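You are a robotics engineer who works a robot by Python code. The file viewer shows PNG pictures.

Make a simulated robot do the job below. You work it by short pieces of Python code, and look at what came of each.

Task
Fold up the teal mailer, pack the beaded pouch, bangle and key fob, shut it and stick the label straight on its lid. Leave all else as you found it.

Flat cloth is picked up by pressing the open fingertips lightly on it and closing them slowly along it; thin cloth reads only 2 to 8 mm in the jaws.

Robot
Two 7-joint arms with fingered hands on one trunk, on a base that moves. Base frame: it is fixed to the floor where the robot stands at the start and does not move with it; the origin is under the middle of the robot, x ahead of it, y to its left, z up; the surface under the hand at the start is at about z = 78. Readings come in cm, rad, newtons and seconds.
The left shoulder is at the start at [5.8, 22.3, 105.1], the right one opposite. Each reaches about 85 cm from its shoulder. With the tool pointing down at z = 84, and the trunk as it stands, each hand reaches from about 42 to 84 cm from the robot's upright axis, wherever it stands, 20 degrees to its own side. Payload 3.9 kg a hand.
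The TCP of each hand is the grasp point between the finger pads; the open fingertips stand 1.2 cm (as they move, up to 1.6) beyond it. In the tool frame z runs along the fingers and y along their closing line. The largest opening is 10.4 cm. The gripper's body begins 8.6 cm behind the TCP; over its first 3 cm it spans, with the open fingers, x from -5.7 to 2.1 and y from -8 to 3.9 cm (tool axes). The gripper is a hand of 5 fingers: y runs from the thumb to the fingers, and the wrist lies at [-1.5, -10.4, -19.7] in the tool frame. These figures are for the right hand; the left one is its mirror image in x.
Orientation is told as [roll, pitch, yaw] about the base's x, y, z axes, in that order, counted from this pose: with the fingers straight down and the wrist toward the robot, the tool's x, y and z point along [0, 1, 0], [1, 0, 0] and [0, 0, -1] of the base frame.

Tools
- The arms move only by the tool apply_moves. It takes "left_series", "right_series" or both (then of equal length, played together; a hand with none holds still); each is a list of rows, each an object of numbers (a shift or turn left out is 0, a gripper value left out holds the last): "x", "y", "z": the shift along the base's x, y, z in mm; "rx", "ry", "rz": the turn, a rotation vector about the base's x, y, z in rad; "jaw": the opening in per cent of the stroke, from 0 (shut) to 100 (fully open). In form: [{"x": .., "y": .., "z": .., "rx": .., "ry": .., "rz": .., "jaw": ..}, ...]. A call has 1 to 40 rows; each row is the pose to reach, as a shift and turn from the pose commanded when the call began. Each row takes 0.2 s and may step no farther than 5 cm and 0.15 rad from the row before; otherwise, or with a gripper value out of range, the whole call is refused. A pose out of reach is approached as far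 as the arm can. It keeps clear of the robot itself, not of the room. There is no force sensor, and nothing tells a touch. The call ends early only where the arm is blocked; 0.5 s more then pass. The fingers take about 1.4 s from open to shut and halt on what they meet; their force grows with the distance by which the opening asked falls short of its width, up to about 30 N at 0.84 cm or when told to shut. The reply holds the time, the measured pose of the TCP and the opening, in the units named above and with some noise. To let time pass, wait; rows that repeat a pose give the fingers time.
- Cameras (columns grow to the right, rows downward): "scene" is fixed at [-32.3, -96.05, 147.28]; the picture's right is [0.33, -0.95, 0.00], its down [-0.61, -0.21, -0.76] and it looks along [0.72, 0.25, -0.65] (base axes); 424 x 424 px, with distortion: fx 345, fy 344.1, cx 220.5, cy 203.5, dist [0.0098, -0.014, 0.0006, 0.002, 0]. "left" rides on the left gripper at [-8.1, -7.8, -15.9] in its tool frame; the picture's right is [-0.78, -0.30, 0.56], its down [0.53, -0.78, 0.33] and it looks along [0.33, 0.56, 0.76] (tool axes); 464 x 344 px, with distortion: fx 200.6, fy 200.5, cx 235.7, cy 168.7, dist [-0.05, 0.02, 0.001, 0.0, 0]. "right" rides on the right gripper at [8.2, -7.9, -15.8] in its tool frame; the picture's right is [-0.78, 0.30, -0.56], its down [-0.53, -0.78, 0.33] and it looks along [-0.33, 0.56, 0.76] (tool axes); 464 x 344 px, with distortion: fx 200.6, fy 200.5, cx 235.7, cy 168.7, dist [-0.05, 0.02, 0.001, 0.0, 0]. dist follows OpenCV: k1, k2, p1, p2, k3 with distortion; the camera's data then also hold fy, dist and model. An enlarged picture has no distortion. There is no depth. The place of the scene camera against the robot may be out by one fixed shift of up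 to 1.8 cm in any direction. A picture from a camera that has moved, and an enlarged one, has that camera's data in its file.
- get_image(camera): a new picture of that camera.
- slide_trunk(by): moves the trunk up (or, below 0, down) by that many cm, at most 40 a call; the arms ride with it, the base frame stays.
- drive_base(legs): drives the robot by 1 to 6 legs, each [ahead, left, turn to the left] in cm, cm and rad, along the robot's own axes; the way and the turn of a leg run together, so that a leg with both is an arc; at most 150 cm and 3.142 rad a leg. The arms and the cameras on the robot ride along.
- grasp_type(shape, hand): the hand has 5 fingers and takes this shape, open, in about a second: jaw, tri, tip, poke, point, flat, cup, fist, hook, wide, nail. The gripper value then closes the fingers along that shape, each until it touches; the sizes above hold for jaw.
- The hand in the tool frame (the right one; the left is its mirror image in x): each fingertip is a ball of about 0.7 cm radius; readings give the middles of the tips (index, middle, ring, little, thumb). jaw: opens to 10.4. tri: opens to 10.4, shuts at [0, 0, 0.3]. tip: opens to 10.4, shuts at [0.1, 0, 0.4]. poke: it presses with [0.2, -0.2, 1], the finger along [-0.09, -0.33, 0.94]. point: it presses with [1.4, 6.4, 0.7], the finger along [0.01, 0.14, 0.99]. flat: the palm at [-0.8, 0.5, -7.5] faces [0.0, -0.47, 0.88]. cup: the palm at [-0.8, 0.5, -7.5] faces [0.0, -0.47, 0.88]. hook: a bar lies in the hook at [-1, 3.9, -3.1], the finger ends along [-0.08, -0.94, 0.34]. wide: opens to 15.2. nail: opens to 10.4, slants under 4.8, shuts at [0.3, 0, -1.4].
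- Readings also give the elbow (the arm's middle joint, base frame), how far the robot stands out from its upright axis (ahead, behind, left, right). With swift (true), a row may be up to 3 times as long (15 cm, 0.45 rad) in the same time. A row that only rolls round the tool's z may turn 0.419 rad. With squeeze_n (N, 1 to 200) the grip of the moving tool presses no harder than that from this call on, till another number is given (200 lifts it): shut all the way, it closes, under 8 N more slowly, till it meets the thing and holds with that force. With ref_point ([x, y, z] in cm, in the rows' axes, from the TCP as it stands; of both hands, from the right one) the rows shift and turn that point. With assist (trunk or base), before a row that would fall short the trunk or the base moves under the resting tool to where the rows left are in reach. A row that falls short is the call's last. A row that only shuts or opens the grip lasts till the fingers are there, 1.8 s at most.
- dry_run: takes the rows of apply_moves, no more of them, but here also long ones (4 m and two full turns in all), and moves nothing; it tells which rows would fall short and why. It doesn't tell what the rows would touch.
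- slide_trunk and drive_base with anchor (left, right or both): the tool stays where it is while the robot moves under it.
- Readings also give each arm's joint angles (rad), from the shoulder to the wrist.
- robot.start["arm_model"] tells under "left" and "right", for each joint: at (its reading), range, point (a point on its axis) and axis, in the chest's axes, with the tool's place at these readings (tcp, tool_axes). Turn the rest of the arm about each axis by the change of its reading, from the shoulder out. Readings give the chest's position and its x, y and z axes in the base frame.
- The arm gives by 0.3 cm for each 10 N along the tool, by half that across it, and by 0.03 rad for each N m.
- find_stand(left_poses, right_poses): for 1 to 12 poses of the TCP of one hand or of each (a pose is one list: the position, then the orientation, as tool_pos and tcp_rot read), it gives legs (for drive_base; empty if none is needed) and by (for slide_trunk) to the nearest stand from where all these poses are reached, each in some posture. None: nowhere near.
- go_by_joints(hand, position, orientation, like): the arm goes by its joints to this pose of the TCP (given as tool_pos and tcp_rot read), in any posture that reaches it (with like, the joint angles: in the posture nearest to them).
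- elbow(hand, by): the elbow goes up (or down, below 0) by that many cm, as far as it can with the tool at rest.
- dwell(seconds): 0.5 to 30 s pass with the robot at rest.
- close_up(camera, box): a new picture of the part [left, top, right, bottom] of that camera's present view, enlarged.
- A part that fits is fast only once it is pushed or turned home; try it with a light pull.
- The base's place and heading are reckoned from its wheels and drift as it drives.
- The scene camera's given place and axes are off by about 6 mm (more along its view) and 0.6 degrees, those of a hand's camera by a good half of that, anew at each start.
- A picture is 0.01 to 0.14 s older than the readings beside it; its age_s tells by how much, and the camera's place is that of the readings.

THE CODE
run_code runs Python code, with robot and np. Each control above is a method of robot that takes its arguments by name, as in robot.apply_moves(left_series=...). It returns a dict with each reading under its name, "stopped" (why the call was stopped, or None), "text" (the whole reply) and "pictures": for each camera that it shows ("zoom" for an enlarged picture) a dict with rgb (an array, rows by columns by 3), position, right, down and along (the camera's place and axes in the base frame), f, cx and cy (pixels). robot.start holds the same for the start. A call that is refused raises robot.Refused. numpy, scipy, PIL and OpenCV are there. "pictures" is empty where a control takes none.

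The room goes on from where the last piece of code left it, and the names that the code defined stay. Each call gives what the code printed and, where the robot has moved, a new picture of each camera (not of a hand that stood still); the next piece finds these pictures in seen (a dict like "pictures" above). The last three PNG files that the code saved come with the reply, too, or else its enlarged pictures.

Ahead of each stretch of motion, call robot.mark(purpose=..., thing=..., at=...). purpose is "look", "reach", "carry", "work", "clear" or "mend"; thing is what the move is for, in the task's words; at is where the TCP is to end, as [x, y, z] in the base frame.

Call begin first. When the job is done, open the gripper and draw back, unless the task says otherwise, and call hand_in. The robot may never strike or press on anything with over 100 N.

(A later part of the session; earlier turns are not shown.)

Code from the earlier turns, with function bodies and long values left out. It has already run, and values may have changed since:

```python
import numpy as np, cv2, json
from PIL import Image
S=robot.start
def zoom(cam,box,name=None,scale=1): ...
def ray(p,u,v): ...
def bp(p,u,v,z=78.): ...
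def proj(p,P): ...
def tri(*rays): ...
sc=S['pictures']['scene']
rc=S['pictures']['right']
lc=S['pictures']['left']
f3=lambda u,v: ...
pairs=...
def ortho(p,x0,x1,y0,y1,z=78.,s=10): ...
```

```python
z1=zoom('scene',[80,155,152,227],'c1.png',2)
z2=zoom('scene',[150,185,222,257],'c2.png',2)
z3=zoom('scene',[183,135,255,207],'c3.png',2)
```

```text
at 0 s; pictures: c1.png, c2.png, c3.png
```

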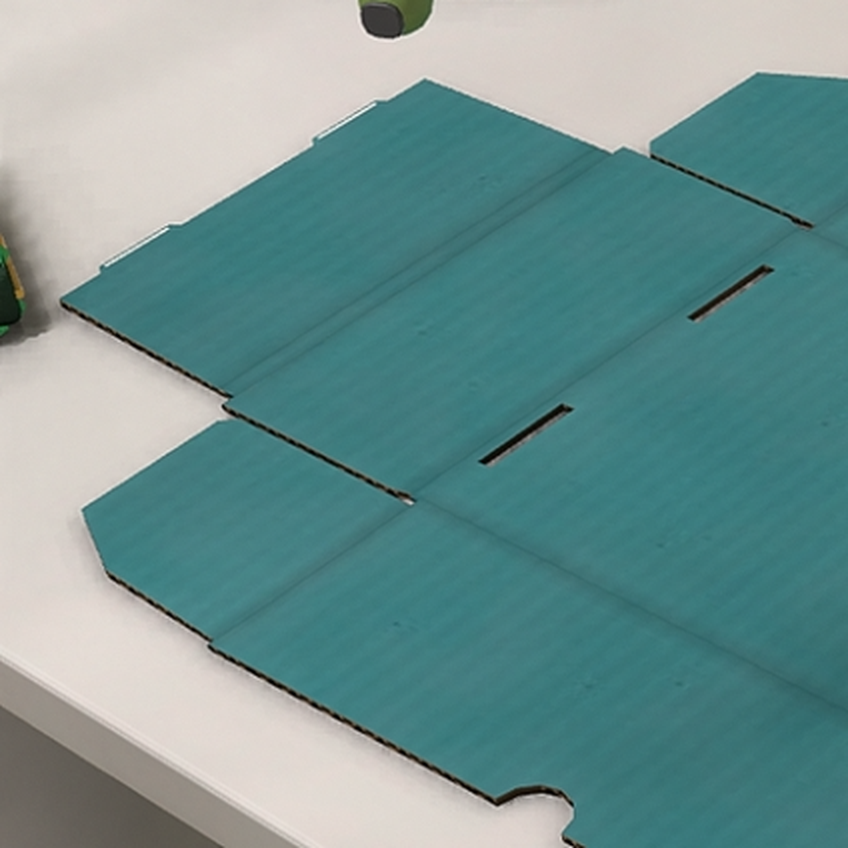

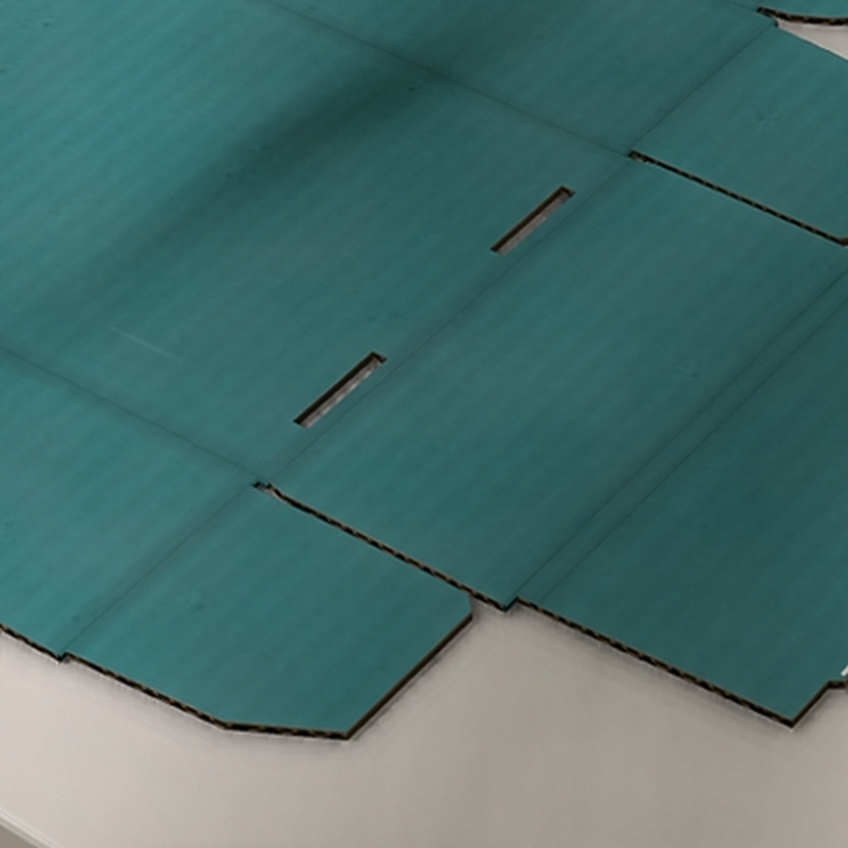

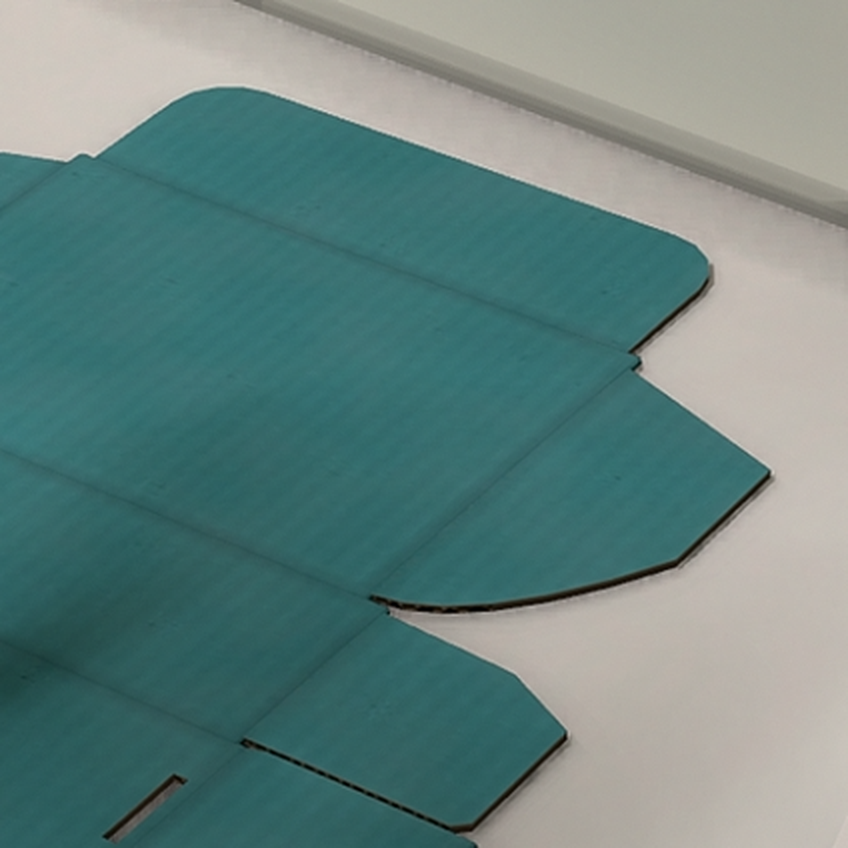

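```python
z4=zoom('right',[45,95,205,215],'c1.png',2)
z5=zoom('right',[45,180,205,300],'c2.png',2)
z6=zoom('right',[140,90,260,180],'c3.png',2)
```

```text
at 0 s; pictures: c1.png, c2.png, c3.png
```

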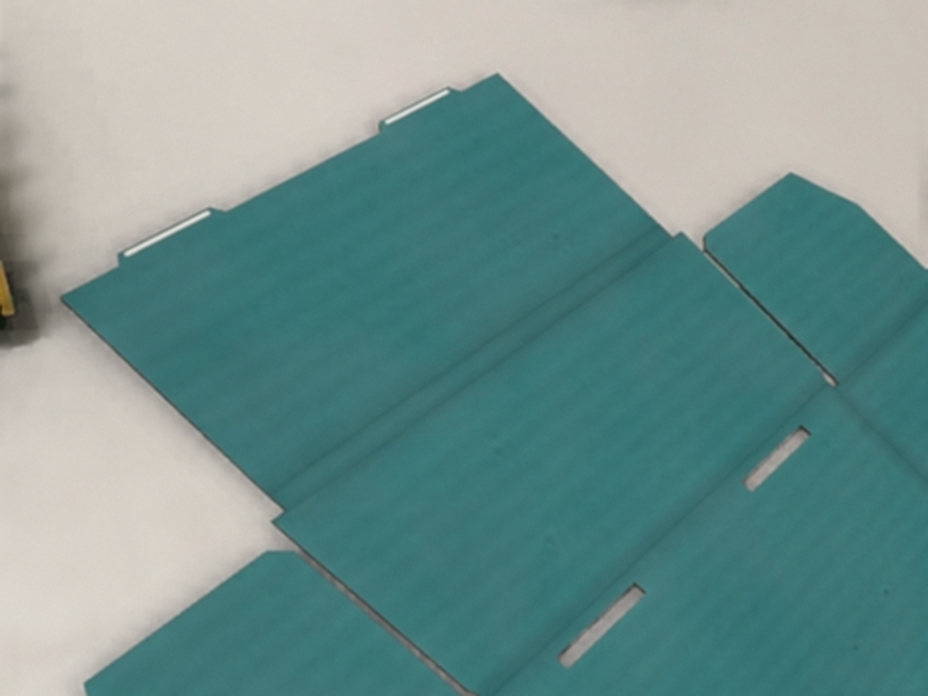

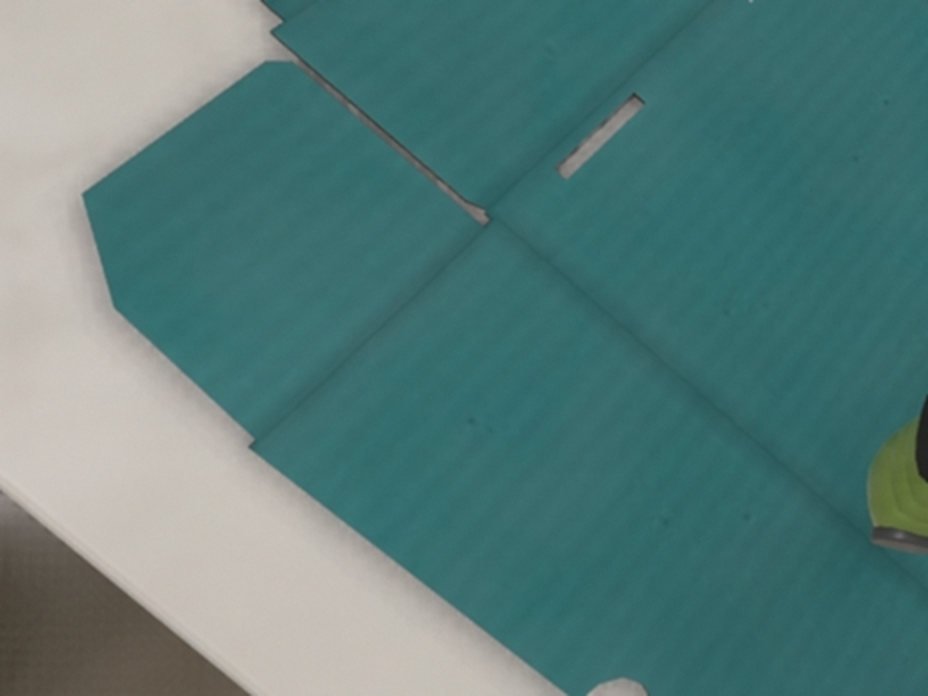

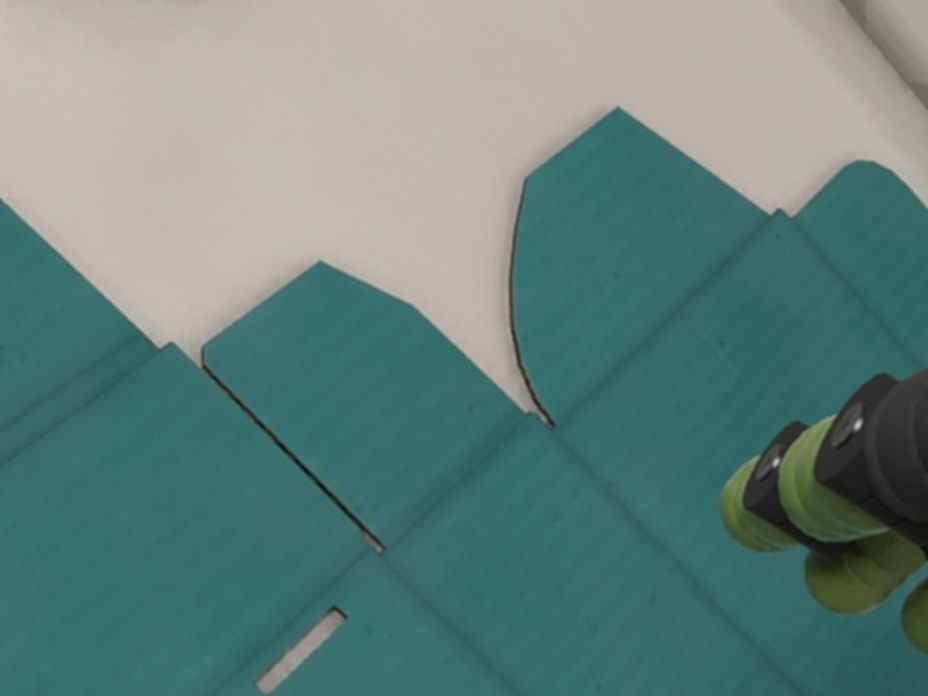

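```python
zl=zoom('left',[215,222,295,282],'c1.png',2)
zoom('left',[170,115,250,175],'c2.png',2)
zb=zoom('scene',[0,270,154,424],'c3.png',2)
```

```text
at 0 s; pictures: c1.png, c2.png, c3.png
```

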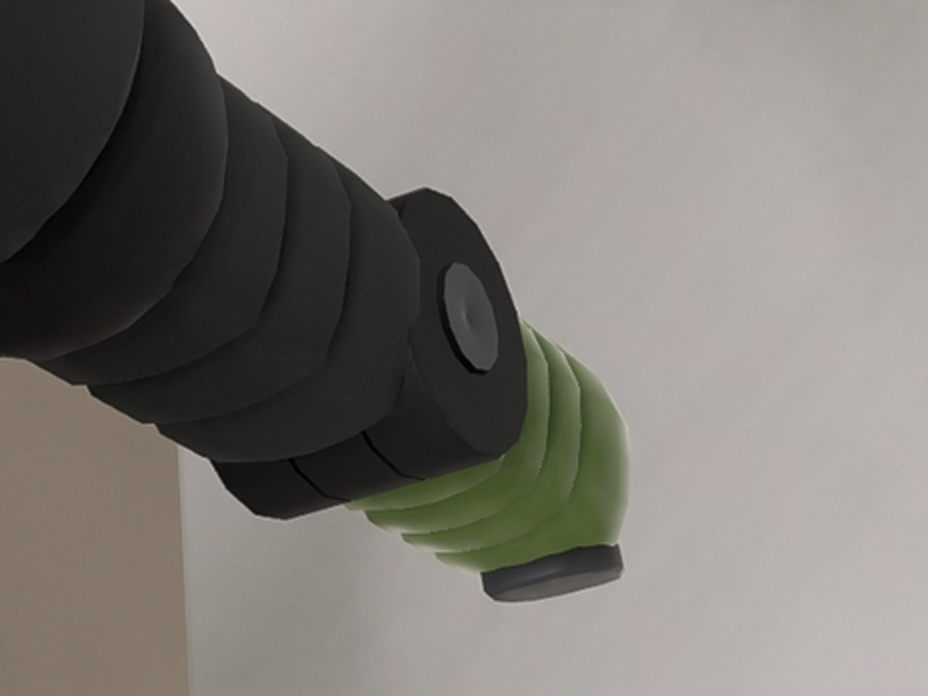

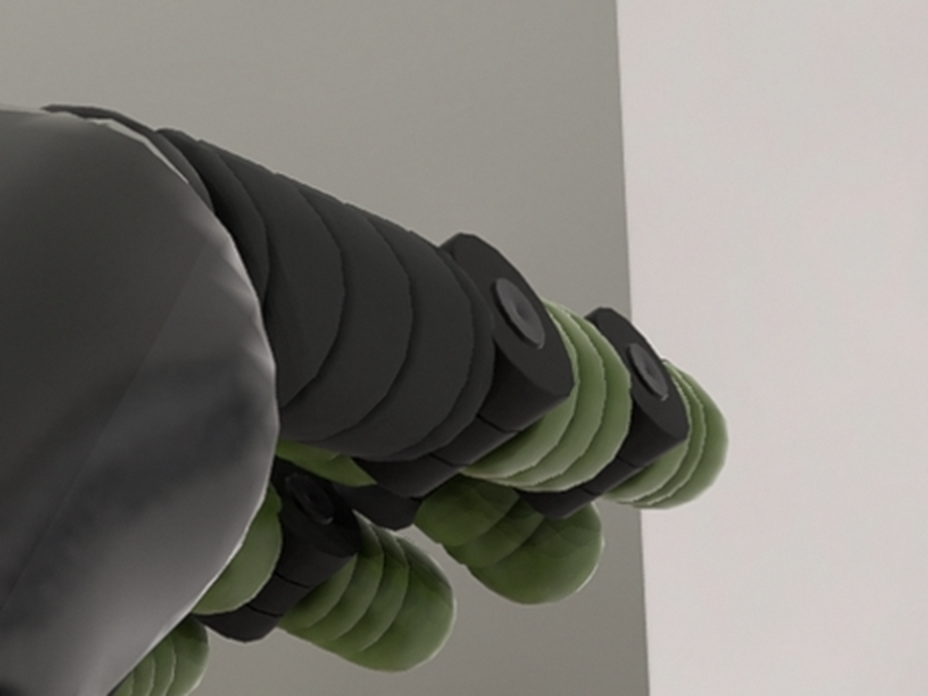

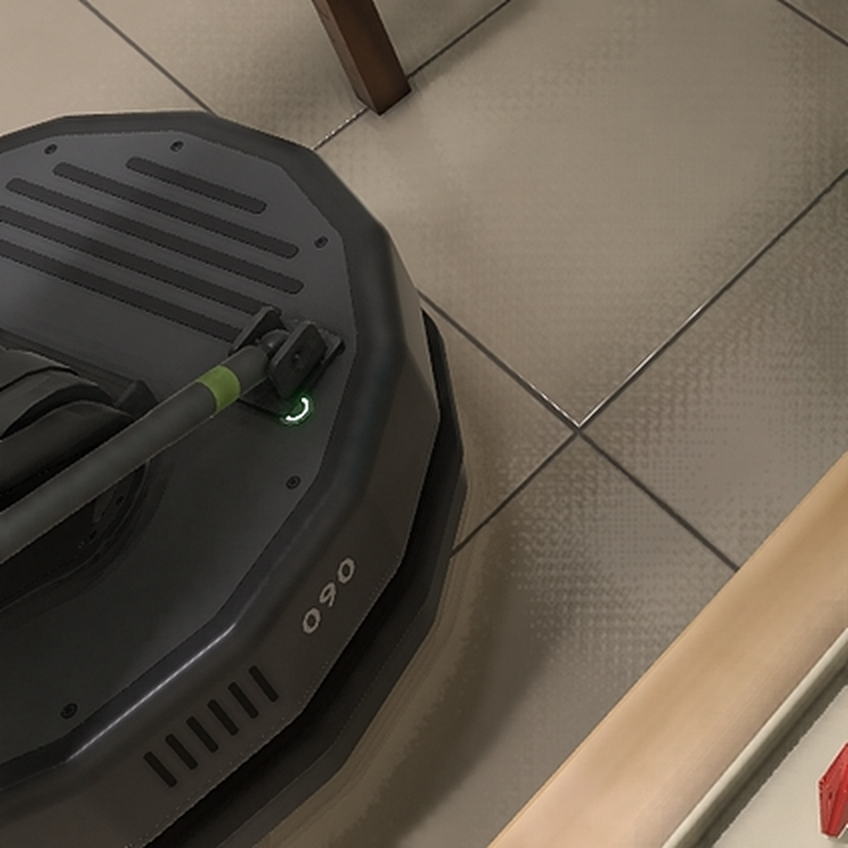

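```python
from scipy.optimize import least_squares
from scipy.spatial.transform import Rotation as Rot
h=lambda u,v,s=2:((u+.5)/s-.5,(v+.5)/s-.5)
for uv in [(465,490),(432,630),(340,765),(440,320)]:
    for z in (3,10): 
        P=bp(zb,*h(*uv),z); print(uv,z,P,np.hypot(P[0],P[1]).round(1))
obs={ 'LinN':[(z1,61,300),(z4,62,298)],'LinF':[(z1,425,79),(z4,497,73)],'LoutN':[(z1,222,405),(z4,272,521),(z5,271,31)],'LoutF':[(z1,624,148),(z4,681,232),(z6,172,342)],
'bNL':[(z1,413,499),(z5,489,218)],'bFL':[(z1,812,224),(z4,835,385),(z6,383,549)],'fwL':[(z1,208,645),(z5,249,446)],'earFL':[(z1,82,510),(z5,83,194)],
'bNR':[(z2,262,484)],'bFR':[(z2,632,152),(z3,243,741)],'RoutN':[(z2,507,606)],'RinN':[(z2,792,719)],'fwR':[(z2,62,654)],'bwR':[(z3,388,609)],'bwL':[(z6,531,412)],
'lidHL':[(z6,554,427)],'lidFL':[(z6,779,209),(z3,82,154)],'lidFR':[(z3,641,358)],'lidHR':[(z3,371,597)],'dustL1':[(z6,618,107)],'dustL2':[(z6,526,179)],'dustR1':[(z3,770,471)],'dustR2':[(z3,677,563)],
'tuckmid':[(z3,470,160)],'slotNLa':[(z1,484,462),(z5,562,173)],'slotNLb':[(z1,568,407),(z5,640,98)],'slotFLa':[(z1,692,319),(z4,748,486)],'slotFLb':[(z1,769,268),(z4,807,430)],
'slotNRa':[(z2,299,424)],'slotNRb':[(z2,380,356)],'earBR':[(z3,567,733)],'earFR':[(z2,347,733)]}
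for k,L in obs.items():
    print(k,[bp(p,*h(u,v),78.3)[:2] for p,u,v in L])
```

```text
(465, 490) 3 [ 13.07 -19.47   3.  ] 23.5
(465, 490) 10 [ 10.87 -23.19  10.  ] 25.6
(432, 630) 3 [  3.57 -23.49   3.  ] 23.8
(432, 630) 10 [  1.83 -27.01  10.  ] 27.1
(340, 765) 3 [ -6.02 -23.02   3.  ] 23.8
(340, 765) 10 [ -7.3  -26.57  10.  ] 27.6
(440, 320) 3 [24.39 -8.84  3.  ] 25.9
(440, 320) 10 [ 21.64 -13.08  10.  ] 25.3
LinN [array([ 40.65, -22.85]), array([ 39.96, -24.21])]
LinF [array([ 53.89, -26.49]), array([ 52.95, -27.57])]
LoutN [array([ 37.99, -30.  ]), array([ 37.41, -31.14]), array([ 37.42, -31.14])]
LoutF [array([ 52.61, -34.14]), array([ 51.73, -34.91]), array([ 51.74, -34.93])]
bNL [array([ 36.16, -37.22]), array([ 35.59, -38.18])]
bFL [array([ 50.96, -41.32]), array([ 49.92, -41.96]), array([ 49.99, -42.01])]
fwL [array([ 29.3 , -35.47]), array([ 28.94, -36.49])]
earFL [array([ 32.87, -29.11]), array([ 32.35, -30.37])]
bNR [array([ 30.25, -59.79])]
bFR [array([ 45.06, -63.71]), array([ 45.01, -63.69])]
RoutN [array([ 28.38, -67.02])]
RinN [array([ 27.2 , -74.57])]
fwR [array([ 23.56, -57.81])]
bwR [array([ 51.72, -65.42])]
bwL [array([ 56.47, -43.75])]
lidHL [array([ 56.5 , -44.55])]
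lidFL [array([ 69.95, -48.07]), array([ 71.19, -47.94])]
lidFR [array([ 65.89, -68.47])]
lidHR [array([ 52.08, -64.78])]
dustL1 [array([ 68.87, -41.59])]
dustL2 [array([ 63.73, -40.27])]
dustR1 [array([ 61.54, -73.71])]
dustR2 [array([ 56.39, -72.42])]
tuckmid [array([ 74.94, -59.94])]
slotNLa [array([ 38.17, -38.18]), array([ 37.47, -39.16])]
slotNLb [array([ 41.03, -39.08]), array([ 40.37, -39.91])]
slotFLa [array([ 45.73, -40.3 ]), array([ 44.95, -41.13])]
slotFLb [array([ 48.62, -41.18]), array([ 47.82, -41.89])]
slotNRa [array([ 32.48, -59.75])]
slotNRb [array([ 35.43, -60.63])]
earBR [array([ 48.17, -71.79])]
earFR [array([ 23.47, -65.11])]
at 0 s; pictures: none, as the robot has not moved
```

```python
AM=S['arm_model']
R0=np.array([[0,1,0],[1,0,0],[0,0,-1.]]).T
def rpy2R(r): return Rot.from_euler('xyz',r).as_matrix()@R0
def R2rpy(R): return Rot.from_matrix(R@R0.T).as_euler('xyz')
def rotm(a,t):
    a=np.asarray(a,float);a=a/np.linalg.norm(a);K=np.array([[0,-a[2],a[1]],[a[2],0,-a[0]],[-a[1],a[0],0]])
    return np.eye(3)+np.sin(t)*K+(1-np.cos(t))*K@K
def fk_chest(side,q):
    m=AM[side];R=np.eye(3);t=np.zeros(3);pts=[];axs=[]
    for i in range(7):
        p=R@np.array(m['point'][i])+t;a=R@np.array(m['axis'][i]);pts.append(p);axs.append(a)
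        Ri=rotm(a,q[i]-m['at'][i]);R=Ri@R;t=Ri@(t-p)+p
    return R@np.array(m['tcp'])+t,R@np.array(m['tool_axes']).T,np.array(pts),np.array(axs)
def fk(side,q,chest):
    cp,cR=chest;p,R,pts,axs=fk_chest(side,q)
    return cR@p+cp,cR@R,pts@cR.T+cp,axs@cR.T
def ik(side,P,R,q0,chest,it=60,marg=0.05):
    lim=np.array(AM[side]['range']);q=np.array(q0,float)
    for k in range(it):
        p,Rc,pts,axs=fk(side,q,chest)
        e=np.r_[(P-p)/30,Rot.from_matrix(R@Rc.T).as_rotvec()]
        if np.linalg.norm(e)<2e-3 and k>3:break
        J=np.vstack([np.cross(axs,p-pts).T/30,axs.T])
        w=np.ones(7)
        for _ in range(2):
            Jw=J*w;Ji=Jw.T@np.linalg.inv(Jw@Jw.T+2e-3*np.eye(6));dq=w*(Ji@e)
            bad=((q<=lim[:,0]+marg+1e-6)&(dq<0))|((q>=lim[:,1]-marg-1e-6)&(dq>0))
            if not bad.any():break
            w[bad]=0
        n=np.abs(dq).max()
        if n>0.3:dq*=0.3/n
        q=np.clip(q+dq,lim[:,0]+marg,lim[:,1]-marg)
    p,Rc,pts,axs=fk(side,q,chest)
    return q,np.linalg.norm(P-p),np.linalg.norm(Rot.from_matrix(R@Rc.T).as_rotvec()),pts
chest0=(np.array(S['chest position']),np.array(S['chest axes']).T)
for s in('left','right'): print(fk(s,S[s+'_joint angles'],chest0)[0],S[s+'_tool_pos']);print(fk(s,S[s+'_joint angles'],chest0)[2])
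def YPR(yaw,pitch=0,roll=0):
    # degrees; pitch>0 lowers the wrist (fingers lean forward); roll about the hand's forward axis
    return rotm([0,0,1],np.radians(yaw))@rotm([1,0,0],np.radians(roll))@rotm([0,1,0],-np.radians(pitch))@R0
qR=np.array(S['right_joint angles'])
for D in (50,56,62):
  for dz in (0,10):
    ch=(chest0[0]+[0,0,dz],chest0[1]);out=[]
    for nm,P,R in [('hold',(0,-5,1),YPR(30)),('front',(-14,-4,0.5),YPR(10,40)),('front2',(-6,-4,6),YPR(10,30)),('side90',(0,-11,5),YPR(90)),('side90p',(-3,-25,1),YPR(90,35)),('side-90',(0,11,5),YPR(-90)),('sideR-90',(0,-11,5),YPR(-90)),('bear',(11,-17,1),YPR(90,35)),('lid',(12,-10,20),YPR(60,40)),('fob',(-9.5,-47,2),YPR(-30))]:
        q,ep,er,pts=ik('right',np.array(P)+[D,0,78],R,qR,ch,it=150)
        out.append(f"{nm}:{ep:.1f}/{er:.2f} el{pts[3].round(0)}")
    print(D,dz,' | '.join(out))
print(bp(sc,208,293,77),bp(sc,90,424,77))
```

```text
[53.99 -2.6  94.63] [53.98, -2.67, 94.58]
[[  5.83  15.17 105.07]
 [  5.84  22.13 105.07]
 [ 15.1   22.45 101.82]
 [ 37.22  21.7   95.46]
 [ 40.56  14.35 101.16]
 [ 43.57  -1.12 114.38]
 [ 46.87  -1.11 109.98]]
[ 37.35 -45.15  97.58] [37.41, -45.04, 97.38]
[[  5.83 -15.53 105.07]
 [  5.83 -22.48 105.07]
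 [  2.61 -30.91 108.95]
 [ -3.02 -51.16 118.35]
 [  6.85 -50.91 118.59]
 [ 26.92 -46.61 117.31]
 [ 30.23 -46.63 112.92]]
50 0 hold:2.2/0.04 el[ 32. -40. 112.] | front:0.1/0.00 el[  9. -36.  76.] | front2:4.7/0.06 el[ 32. -40. 112.] | side90:0.0/0.00 el[ 30. -39.  90.] | side90p:0.0/0.00 el[ 20. -51.  97.] | side-90:22.2/0.54 el[ 32. -40. 113.] | sideR-90:8.7/0.22 el[ 32. -40. 113.] | bear:0.0/0.00 el[ 32. -36.  91.] | lid:0.0/0.00 el[ 30. -40.  91.] | fob:0.0/0.00 el[  5. -55. 111.]
50 10 hold:0.0/0.00 el[ 25. -36.  92.] | front:0.0/0.00 el[ 11. -39.  87.] | front2:0.0/0.00 el[ 15. -36.  87.] | side90:0.0/0.00 el[ 28. -39.  97.] | side90p:0.0/0.00 el[ 22. -49. 103.] | side-90:24.3/0.55 el[ 32. -40. 122.] | sideR-90:11.0/0.26 el[ 32. -40. 122.] | bear:1.9/0.05 el[ 36. -29. 103.] | lid:0.0/0.00 el[ 27. -40.  97.] | fob:0.0/0.00 el[  7. -55. 115.]
56 0 hold:4.1/0.06 el[ 32. -40. 112.] | front:0.0/0.00 el[ 13. -36.  76.] | front2:3.7/0.08 el[ 32. -40. 112.] | side90:0.0/0.00 el[ 33. -36.  92.] | side90p:0.0/0.00 el[ 25. -47.  93.] | side-90:23.5/0.57 el[ 32. -40. 113.] | sideR-90:10.4/0.26 el[ 32. -40. 113.] | bear:2.9/0.04 el[ 35. -32.  95.] | lid:0.0/0.00 el[ 33. -36.  93.] | fob:0.0/0.00 el[  9. -55.  99.]
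56 10 hold:8.9/0.09 el[ 32. -41. 122.] | front:0.0/0.00 el[ 12. -38.  87.] | front2:0.0/0.00 el[ 19. -35.  88.] | side90:0.0/0.00 el[ 31. -35.  98.] | side90p:0.0/0.00 el[ 26. -43. 100.] | side-90:25.6/0.58 el[ 32. -40. 122.] | sideR-90:12.6/0.30 el[ 32. -40. 122.] | bear:5.2/0.05 el[ 36. -29. 103.] | lid:0.0/0.00 el[ 31. -36.  98.] | fob:0.0/0.00 el[ 10. -54. 108.]
62 0 hold:6.6/0.09 el[ 32. -40. 112.] | front:0.0/0.00 el[ 17. -35.  77.] | front2:4.2/0.08 el[ 32. -40. 112.] | side90:0.0/0.00 el[ 36. -31.  95.] | side90p:0.0/0.00 el[ 31. -40.  93.] | side-90:24.9/0.62 el[ 32. -40. 113.] | sideR-90:12.4/0.31 el[ 32. -40. 113.] | bear:7.3/0.07 el[ 37. -29.  99.] | lid:0.0/0.00 el[ 36. -32.  97.] | fob:0.0/0.00 el[ 15. -51.  92.]
62 10 hold:11.4/0.11 el[ 32. -41. 122.] | front:0.0/0.00 el[ 14. -36.  86.] | front2:0.0/0.00 el[ 22. -34.  89.] | side90:0.0/0.00 el[ 35. -30. 101.] | side90p:5.6/0.17 el[ 35. -31. 104.] | side-90:27.0/0.63 el[ 32. -40. 122.] | sideR-90:14.7/0.34 el[ 32. -40. 122.] | bear:9.7/0.09 el[ 36. -28. 104.] | lid:0.0/0.00 el[ 35. -31. 102.] | fob:0.0/0.00 el[ 13. -51. 100.]
[ 13.21 -77.13  77.  ] [-19.75 -66.89  77.  ]
at 0 s; pictures: none, as the robot has not moved
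```

```python
import time
rng=np.random.default_rng(0)
def ik_all(side,P,R,chest,n=14):
    lim=np.array(AM[side]['range']);sol=[]
    for k in range(n):
        q0=rng.uniform(lim[:,0]*0.7,lim[:,1]*0.8); q0[5]=-abs(q0[5])
        q,ep,er,pts=ik(side,P,R,q0,chest,it=40)
        if ep<0.3 and er<0.02: sol.append((q,pts))
    return sol
t=time.time()
D=54;ch=(chest0[0]+[0,0,5],chest0[1])
for nm,P,R in [('hold',(0,-5,1),YPR(30)),('front',(-14,-4,0.5),YPR(10,40)),('side90',(0,-11,5),YPR(90)),('side90p',(-3,-25,1),YPR(90,35)),('sideR-90',(0,-11,5),YPR(-90)),('bear',(11,-17,1),YPR(90,35)),('lid',(12,-10,20),YPR(60,40))]:
    sol=ik_all('right',np.array(P)+[D,0,78],R,ch)
    print(nm)
    for q,pts in sorted(sol,key=lambda s:s[1][3][2])[::2]: print('   ',q,pts[3].round(0),pts[5].round(0))
print(time.time()-t)
```

```text
hold
    [ 0.58 -0.33 -0.05  1.78 -0.03 -1.62 -0.43] [ 20. -12.  83.] [ 46. -12.  99.]
    [ 0.58 -0.34 -0.05  1.78 -0.04 -1.62 -0.44] [ 20. -11.  83.] [ 46. -12.  99.]
    [ 1.51  0.58 -1.63  1.78  0.85 -0.96  0.88] [ 33. -39. 103.] [ 46. -12.  99.]
front
    [-0.29 -0.02 -0.52  2.27 -0.66 -0.56  0.4 ] [ -7. -21.  80.] [20. -9. 87.]
    [ 0.54  0.59 -1.4   2.27 -0.83 -1.36  1.35] [ 17. -39.  84.] [20. -9. 87.]
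    [-0.45 -0.35 -0.34  2.27 -0.09 -0.41 -0.4 ] [-10. -11.  84.] [20. -9. 87.]
    [ 0.98  0.57 -1.84  2.27 -0.7  -1.63  1.63] [ 26. -39.  90.] [20. -9. 87.]
side90
    [ 0.93  0.15 -0.22  1.43  0.98 -1.89 -1.04] [ 30. -27.  88.] [ 55. -21. 103.]
    [ 1.04  0.4  -0.58  1.43  1.31 -1.63 -0.92] [ 30. -34.  92.] [ 55. -21. 103.]
    [ 1.83  0.63 -1.95  1.43  2.29 -0.87 -1.1 ] [ 33. -40. 112.] [ 55. -21. 103.]
side90p
    [ 0.75  0.35  0.22  1.1   1.47 -1.96 -1.5 ] [ 24. -34.  86.] [ 53. -45.  89.]
    [ 0.74  0.56 -0.14  1.1   1.82 -1.73 -1.51] [ 23. -40.  88.] [ 52. -45.  89.]
    [ 1.    0.88 -0.96  1.1   2.45 -1.4  -1.72] [ 23. -47.  96.] [ 53. -45.  89.]
    [ 1.74  0.82 -2.41  1.1   0.29  1.29  0.89] [ 29. -45. 109.] [ 53. -45.  89.]
    [ 1.76  0.11  2.47  1.1  -1.51 -1.93 -2.69] [ 38. -27. 109.] [ 53. -45.  89.]
sideR-90
    [ 1.72  0.19 -1.79  1.33  1.34 -1.94  2.69] [ 38. -27. 109.] [ 52.  -1. 103.]
bear
lid
    [ 1.02  0.05  0.14  1.35  1.09 -1.44 -0.87] [ 32. -24.  90.] [ 57. -29. 106.]
    [ 1.08 -0.16  0.42  1.35  0.83 -1.63 -1.  ] [ 33. -18.  92.] [ 57. -29. 106.]
    [ 1.17 -0.31  0.68  1.35  0.59 -1.75 -1.15] [ 33. -14.  94.] [ 57. -29. 106.]
    [ 1.26  0.65 -0.86  1.35  1.95 -0.74 -0.83] [ 30. -41.  99.] [ 57. -29. 106.]
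    [ 1.42  0.73 -1.16  1.35  2.23 -0.61 -0.96] [ 30. -43. 103.] [ 57. -29. 106.]
    [-1.03  2.52  0.79  1.36 -2.39 -0.55 -2.06] [ 32. -41. 119.] [ 57. -29. 106.]
1.8727641105651855
at 0 s; pictures: none, as the robot has not moved
```

```python
for q4 in (0.05,0.3,0.6,1.0,2.0,2.3,2.5):
    q=qR.copy();q[3]=q4;p,R,pts,_=fk('right',q,chest0);print(q4,np.linalg.norm(pts[5]-pts[1]).round(1),end='; ')
print()
W=np.array([-1.5,-10.4,-19.7])
poses={'front':((-11.5,-6,0.5),YPR(10,10)),'hold90':((0,-5,1),YPR(75)),'hold0':((-2,-5,1),YPR(10)),'bear':((10,-14.5,1),YPR(85,10,0)),'bear_r':((10,-14.5,1),YPR(85,10,-20)),'dust':((21,-13.5,1),YPR(70,10,-30)),'side':((-3,-23,1),YPR(90,10)),'roll':((0,-6,12),YPR(90,10)),'fob':((-9.5,-47,2),YPR(-20))}
for D in (44,48,52):
  for dz in (0,8):
    sh=np.array([5.8,-22.3,105.1+dz])
    print(D,dz,{k:round(float(np.linalg.norm(np.array(P)+[D,0,78]+R@W-sh)),1) for k,(P,R) in poses.items()})
print(YPR(85,10,-20)@W)
# card corners
for uv in [(246,229),(391,328),(291,126)]: print(bp(sc,*uv,78))
```

```text
0.05 63.1; 0.3 62.9; 0.6 61.4; 1.0 57.2; 2.0 37.5; 2.3 29.5; 2.5 23.8; 
44 0 {'front': 20.5, 'hold90': 38.1, 'hold0': 30.4, 'bear': 49.6, 'bear_r': 43.7, 'dust': 48.6, 'side': 40.3, 'roll': 39.9, 'fob': 29.6}
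44 8 {'front': 25.0, 'hold90': 40.3, 'hold0': 33.0, 'bear': 51.6, 'bear_r': 46.0, 'dust': 50.8, 'side': 42.7, 'roll': 40.2, 'fob': 32.1}
48 0 {'front': 23.3, 'hold90': 42.0, 'hold0': 33.9, 'bear': 53.5, 'bear_r': 47.6, 'dust': 52.5, 'side': 44.0, 'roll': 43.9, 'fob': 32.3}
48 8 {'front': 27.4, 'hold90': 44.0, 'hold0': 36.3, 'bear': 55.4, 'bear_r': 49.7, 'dust': 54.6, 'side': 46.2, 'roll': 44.1, 'fob': 34.5}
52 0 {'front': 26.4, 'hold90': 45.9, 'hold0': 37.5, 'bear': 57.4, 'bear_r': 51.5, 'dust': 56.4, 'side': 47.7, 'roll': 47.8, 'fob': 35.1}
52 8 {'front': 30.1, 'hold90': 47.7, 'hold0': 39.7, 'bear': 59.2, 'bear_r': 53.5, 'dust': 58.4, 'side': 49.8, 'roll': 48.1, 'fob': 37.2}
[ -5.78 -13.21  17.05]
[ 36.29 -80.02  78.  ]
[  17.18 -117.99   78.  ]
[101.74 -81.02  78.  ]
at 0 s; pictures: none, as the robot has not moved
```

```python
TH=np.radians(-14.8); C=np.array([39.9,-51.0,78.0])
U=np.array([np.cos(TH),np.sin(TH),0]);V=np.array([-np.sin(TH),np.cos(TH),0])
tgt=C-52*U+1.5*V
d=tgt[:2]-np.array(S['robot x, y, heading'][:2]);th=TH-0.001
Vm=np.array([[np.sin(th)/th,-(1-np.cos(th))/th],[(1-np.cos(th))/th,np.sin(th)/th]])
a=np.linalg.solve(Vm,d);print(tgt,a)
robot.mark(purpose='reach',thing='teal mailer',at=[float(x) for x in tgt+54*U-2.5*V+[0,0,16.6]])
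r=robot.drive_base(legs=[[float(a[0]),float(a[1]),float(th)]]);print(r['text']);last=r
```

```text
[ -9.99 -36.27  78.  ] [ -5.45 -37.13]
time_s: 3.2
left_tool_pos: [41.55, -51.75, 94.64]
left_tcp_rot: [0.004, 0.003, -0.246]
left_opening: 10.36
left_shape: jaw
left_fingertips: [[-0.61, 5.85, 0.28], [1.14, 5.91, 0.41], [2.79, 5.97, 0.0], [4.29, 5.69, -1.9], [-0.04, -5.85, 0.21]]
left_joint angles: [1.403, 0.031, -0.852, 1.669, 0.503, -2.011, 0.981]
left_elbow: [31.08, -23.96, 95.62]
right_tool_pos: [15.01, -88.98, 97.59]
right_tcp_rot: [0.002, 0.002, -0.246]
right_opening: 10.35
right_shape: jaw
right_fingertips: [[0.61, 5.76, 0.28], [-1.14, 5.91, 0.44], [-2.86, 5.92, -0.01], [-4.25, 5.76, -1.85], [0.01, -5.91, 0.2]]
right_joint angles: [0.86, 2.108, -0.581, 2.121, 1.847, -0.883, 0.274]
right_elbow: [-25.46, -84.87, 118.4]
trunk travel left (down, up): [-17.5, 21.6]
robot x, y, heading: [-10.16, -35.86, -0.245]
stands out: [61.7, 42.4, 28.9, 58.3]
chest position: [-8.35, -36.64, 105.59]
chest axes: [[0.9561, -0.2405, -0.1675], [0.2442, 0.9697, 0.0021], [0.1619, -0.0429, 0.9859]]
at 3 s; pictures: scene, right, left
```

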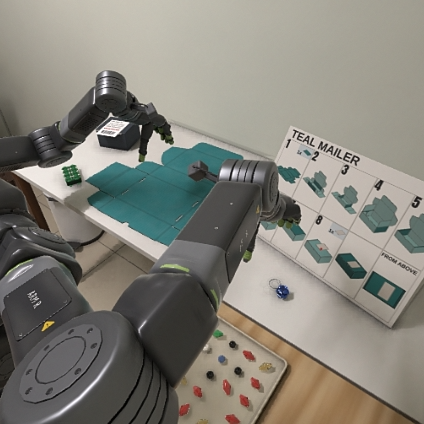

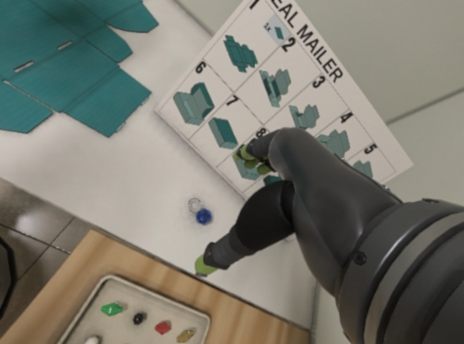

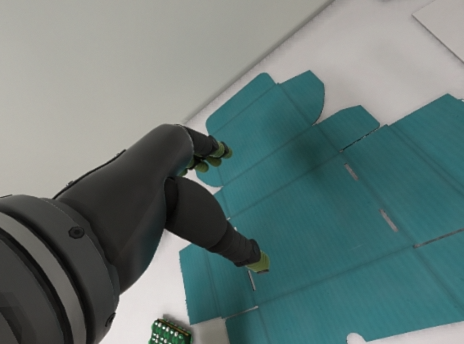

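```python
A1=dict(seen)
zoom('right',[200,190,400,344],'c1.png',2)
zoom('left',[304,0,464,120],'c2.png',2)
zoom('right',[0,220,170,344],'c3.png',2)
```

```text
at 3 s; pictures: c1.png, c2.png, c3.png
```

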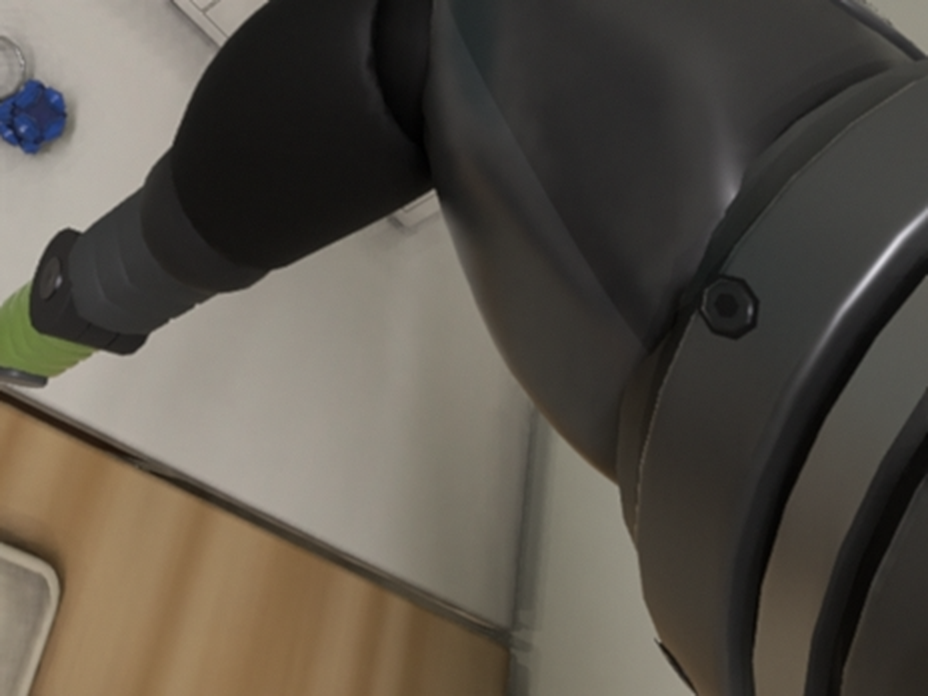

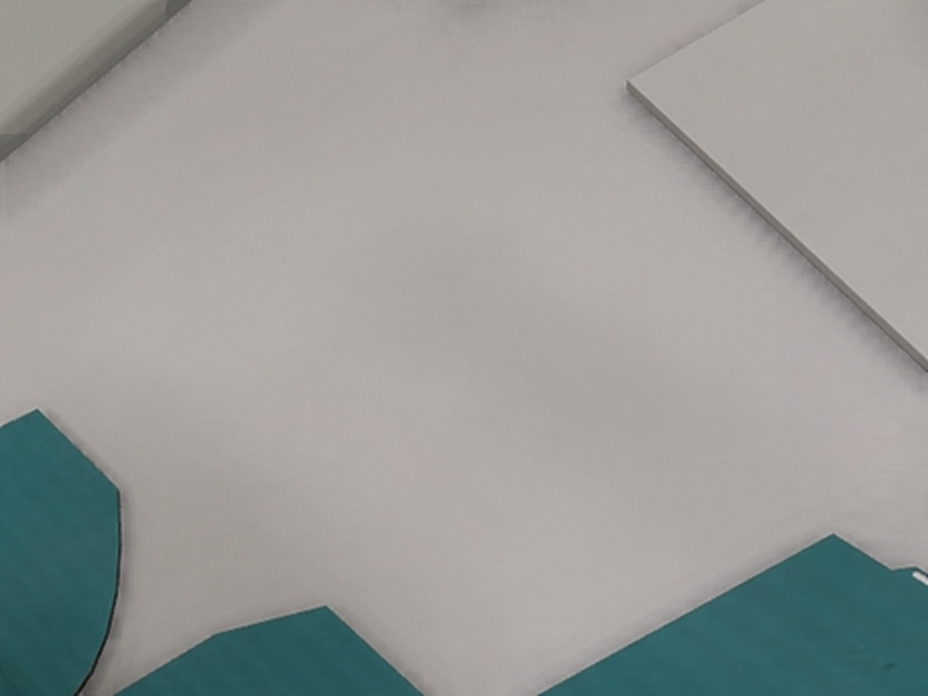

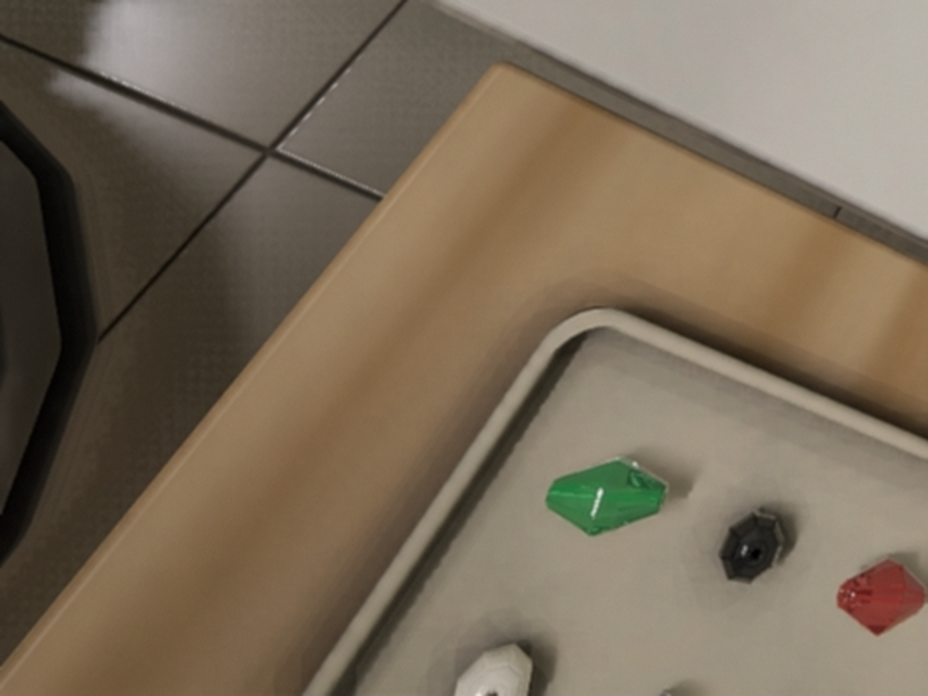

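```python
print(bp(A1['left'],385,0))
y1=zoom('left',[220,55,400,190],'c1.png',2)
y2=zoom('left',[170,194,370,344],'c2.png',2)
y3=zoom('right',[0,0,180,140],'c3.png',2)
```

```text
[ 60.46 -92.02  78.  ]
at 3 s; pictures: c1.png, c2.png, c3.png
```

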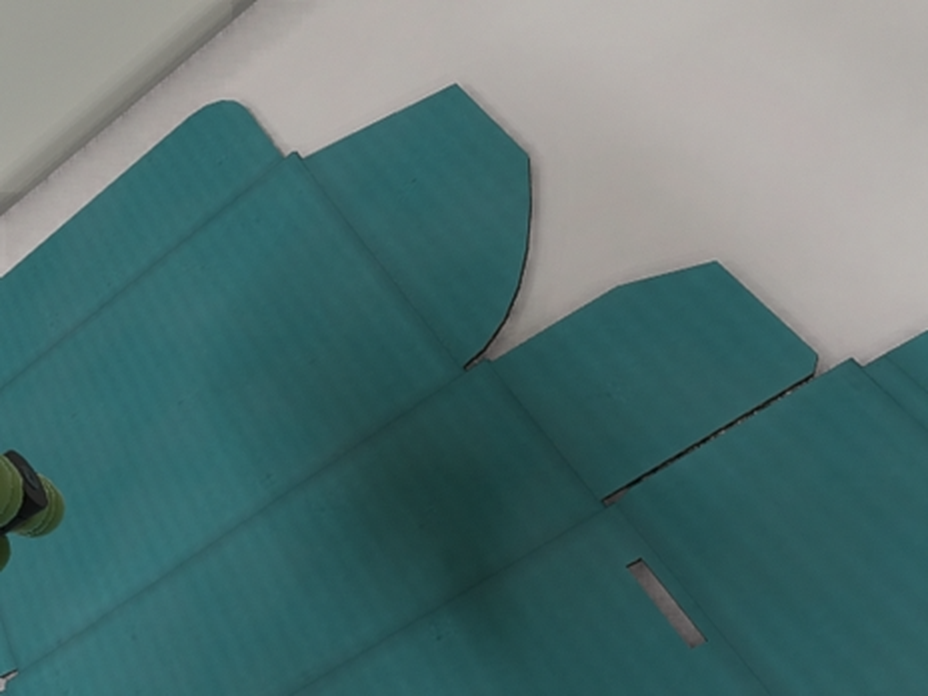

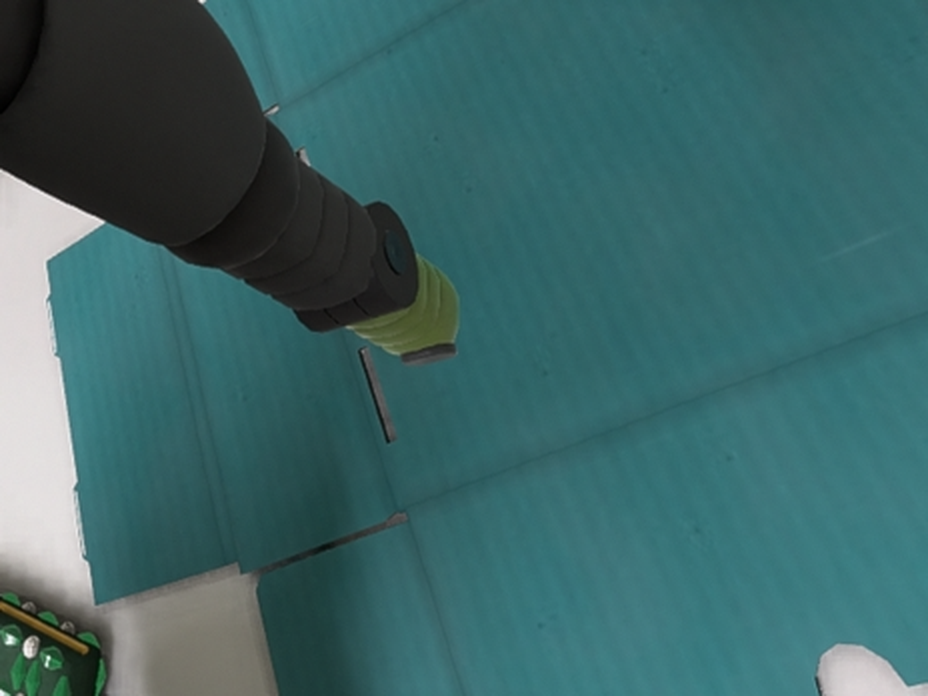

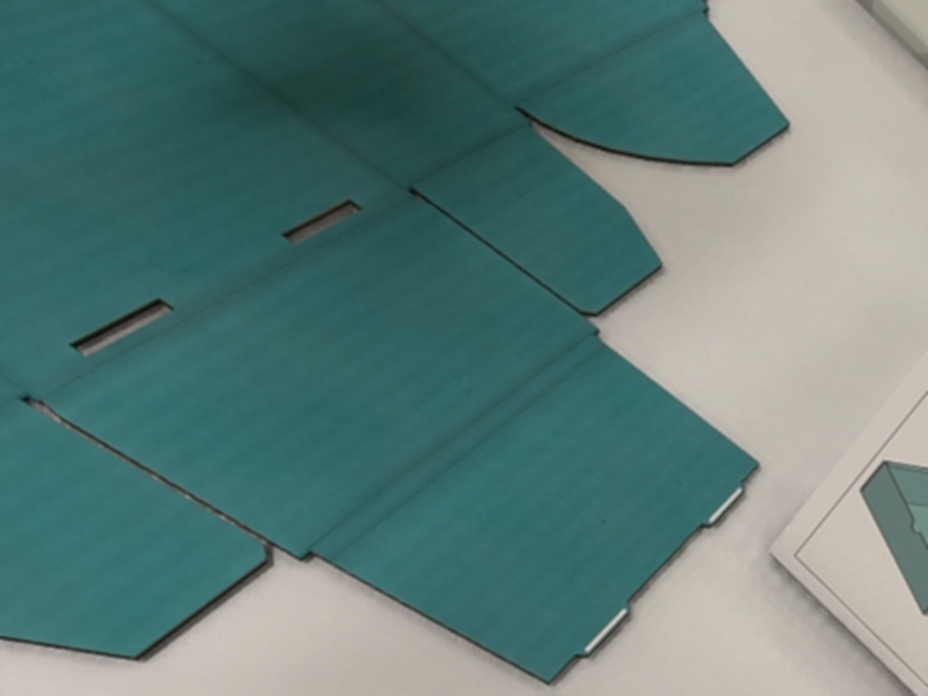

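```python
# feature: name, su, sv
F0={'slit':(7.45,11.2),'out':(7.6,18.3),'inn':(6.8,25.5),'wall':(14.3,11.2),'ear':(12,17.8),'lidH':(14.3,10.4),'lidF':(28.3,10.4),'dust1':(25.5,16.3),'dust2':(20.3,16.3),'slotA':(5.3,10.8),'slotB':(2.3,10.8),'earC':(13.9,15)}
OB=[]
def add(p,g,L):
    for nm,su,sv,u,v in L: OB.append((p,g,nm,su,sv,h(u,v)))
add(z1,'s',[('inn',-1,1,61,300),('inn',1,1,425,79),('out',-1,1,222,405),('out',1,1,624,148),('slit',-1,1,413,499),('slit',1,1,812,224),('wall',-1,1,208,645),('ear',-1,1,82,510),('slotA',-1,1,484,462),('slotB',-1,1,568,407),('slotB',1,1,692,319),('slotA',1,1,769,268)])
add(z2,'s',[('slit',-1,-1,260,484),('slit',1,-1,632,152),('out',-1,-1,507,606),('inn',-1,-1,792,719),('wall',-1,-1,62,654),('ear',-1,-1,347,733),('slotA',-1,-1,299,424),('slotB',-1,-1,380,356)])
add(z3,'s',[('wall',1,-1,388,609),('lidF',1,1,82,154),('lidF',1,-1,641,358),('lidH',1,-1,371,597),('dust1',1,-1,770,471),('dust2',1,-1,677,563),('ear',1,-1,567,733)])
add(z4,'r0',[('inn',-1,1,62,298),('inn',1,1,497,73),('out',-1,1,272,521),('out',1,1,681,232),('slit',1,1,835,385),('slotB',1,1,748,486),('slotA',1,1,807,430)])
add(z5,'r0',[('slit',-1,1,489,218),('wall',-1,1,249,446),('ear',-1,1,83,194),('slotA',-1,1,562,173),('slotB',-1,1,640,98)])
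add(z6,'r0',[('wall',1,1,531,412),('lidH',1,1,554,427),('lidF',1,1,779,209),('dust1',1,1,618,107),('dust2',1,1,526,179),('ear',1,1,321,261),('earC',1,1,412,304)])
add(y1,'l',[('dust1',1,-1,456,84),('dust2',1,-1,528,154),('lidF',1,-1,295,152),('lidH',1,-1,465,369),('wall',1,-1,488,360),('ear',1,-1,716,261),('earC',1,-1,617,286),('out',1,-1,852,358),('slit',1,-1,603,502),('slotA',1,-1,634,563),('slotB',1,-1,700,644),('lidH',1,1,18,671)])
add(y2,'l',[('inn',1,1,47,262),('inn',-1,1,96,604),('out',-1,1,241,574),('slit',-1,1,406,516),('slit',1,1,278,107),('slotB',-1,1,363,349),('slotA',-1,1,392,441)])
add(y3,'r',[('slit',-1,-1,24,399),('slit',1,-1,411,190),('out',-1,-1,303,557),('out',1,-1,598,330),('inn',-1,-1,551,680),('inn',1,-1,759,464),('ear',-1,-1,137,655),('ear',1,-1,662,265),('dust1',1,-1,789,124),('dust2',1,-1,733,162),('lidH',1,-1,516,107),('wall',1,-1,531,121),('slotA',-1,-1,77,351),('slotB',-1,-1,167,304),('slotB',1,-1,288,239),('slotA',1,-1,355,204)])
names=list(F0)
def corr(p,c,odo=None):
    q=dict(p);M=np.stack([p['right'],p['down'],p['along']],1).astype(float)
    # c in the frame of the unzoomed camera
    B=p.get('_B',M)
    Rw=Rot.from_rotvec(B@c[3:]).as_matrix();pos=np.array(p['position'])+B@c[:3];M=Rw@M
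    if odo is not None:
        Rz=rotm([0,0,1],odo[2]);pos=Rz@pos+[odo[0],odo[1],0];M=Rz@M
    q['position']=pos;q['right'],q['down'],q['along']=M.T
    return q
def setB(p,cam): p['_B']=np.stack([cam['right'],cam['down'],cam['along']],1).astype(float)
for p in (z1,z2,z3):setB(p,sc)
for p in (z4,z5,z6):setB(p,rc)
for p in (y1,y2):setB(p,A1['left'])
setB(y3,A1['right'])
print(y3['along'],A1['right']['along'],y3['f'],y3['cx'],y3['cy'])
def unpack(x): return x[:4],x[4:10],x[10:16],x[16:22],x[22:25],x[25:].reshape(-1,2)
def res(x):
    b,cs,cl,cr,od,F=unpack(x);Rz=rotm([0,0,1],b[3]);out=[];cache={}
    for p,g,nm,su,sv,uv in OB:
        if id(p) not in cache: cache[id(p)]={'s':lambda:corr(p,cs),'l':lambda:corr(p,cl),'r':lambda:corr(p,cr),'r0':lambda:corr(p,cr,od)}[g]()
        f=F[names.index(nm)];P=b[:3]+Rz@[f[0]*su,f[1]*sv,0]
        out+=list((proj(cache[id(p)],P)[0]-uv)/1.2)
    out+=list(cs[:3]/1.3)+list(cs[3:]/0.01)+list(cl[:3]/0.25)+list(cl[3:]/0.005)+list(cr[:3]/0.25)+list(cr[3:]/0.005)+list(od/[1,1,0.015])+[(b[2]-78.3)/0.5]
    return np.array(out)
x0=np.r_[C[0],C[1],78.3,TH,np.zeros(21),np.array([F0[n] for n in names]).ravel()]
so=least_squares(res,x0,loss='soft_l1');b,cs,cl,cr,od,F=unpack(so.x)
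sd=np.sqrt(np.diag(np.linalg.inv(so.jac.T@so.jac)))
np.set_printoptions(precision=3)
print(b,np.degrees(b[3]),sd[:4]);print(cs,cl,cr,od,sep='\n');print({n:f.round(2).tolist() for n,f in zip(names,F)});print(np.abs(so.fun).max(),np.sqrt(np.mean(so.fun**2)))
np.set_printoptions(precision=2)
```

```text
[ 0.46 -0.46 -0.76] [ 0.46 -0.46 -0.76] 478.4 582.2 416.9
[ 40.406 -51.816  78.348  -0.251] -14.360056391728582 [0.324 0.291 0.339 0.004]
[ 0.68   1.349  2.164  0.012  0.001 -0.009]
[-0.032  0.175  0.164 -0.002  0.     0.007]
[ 0.335  0.014 -0.097  0.001  0.008 -0.001]
[-0.116 -0.572  0.007]
{'slit': [7.56, 11.3], 'out': [7.49, 18.65], 'inn': [6.76, 26.09], 'wall': [14.4, 11.25], 'ear': [12.63, 18.12], 'lidH': [14.62, 10.48], 'lidF': [28.82, 10.43], 'dust1': [25.99, 16.53], 'dust2': [20.75, 16.56], 'slotA': [5.41, 10.86], 'slotB': [2.38, 10.88], 'earC': [13.94, 15.68]}
1.6647913096729405 0.4798824816201364
at 3 s; pictures: none, as the robot has not moved
```

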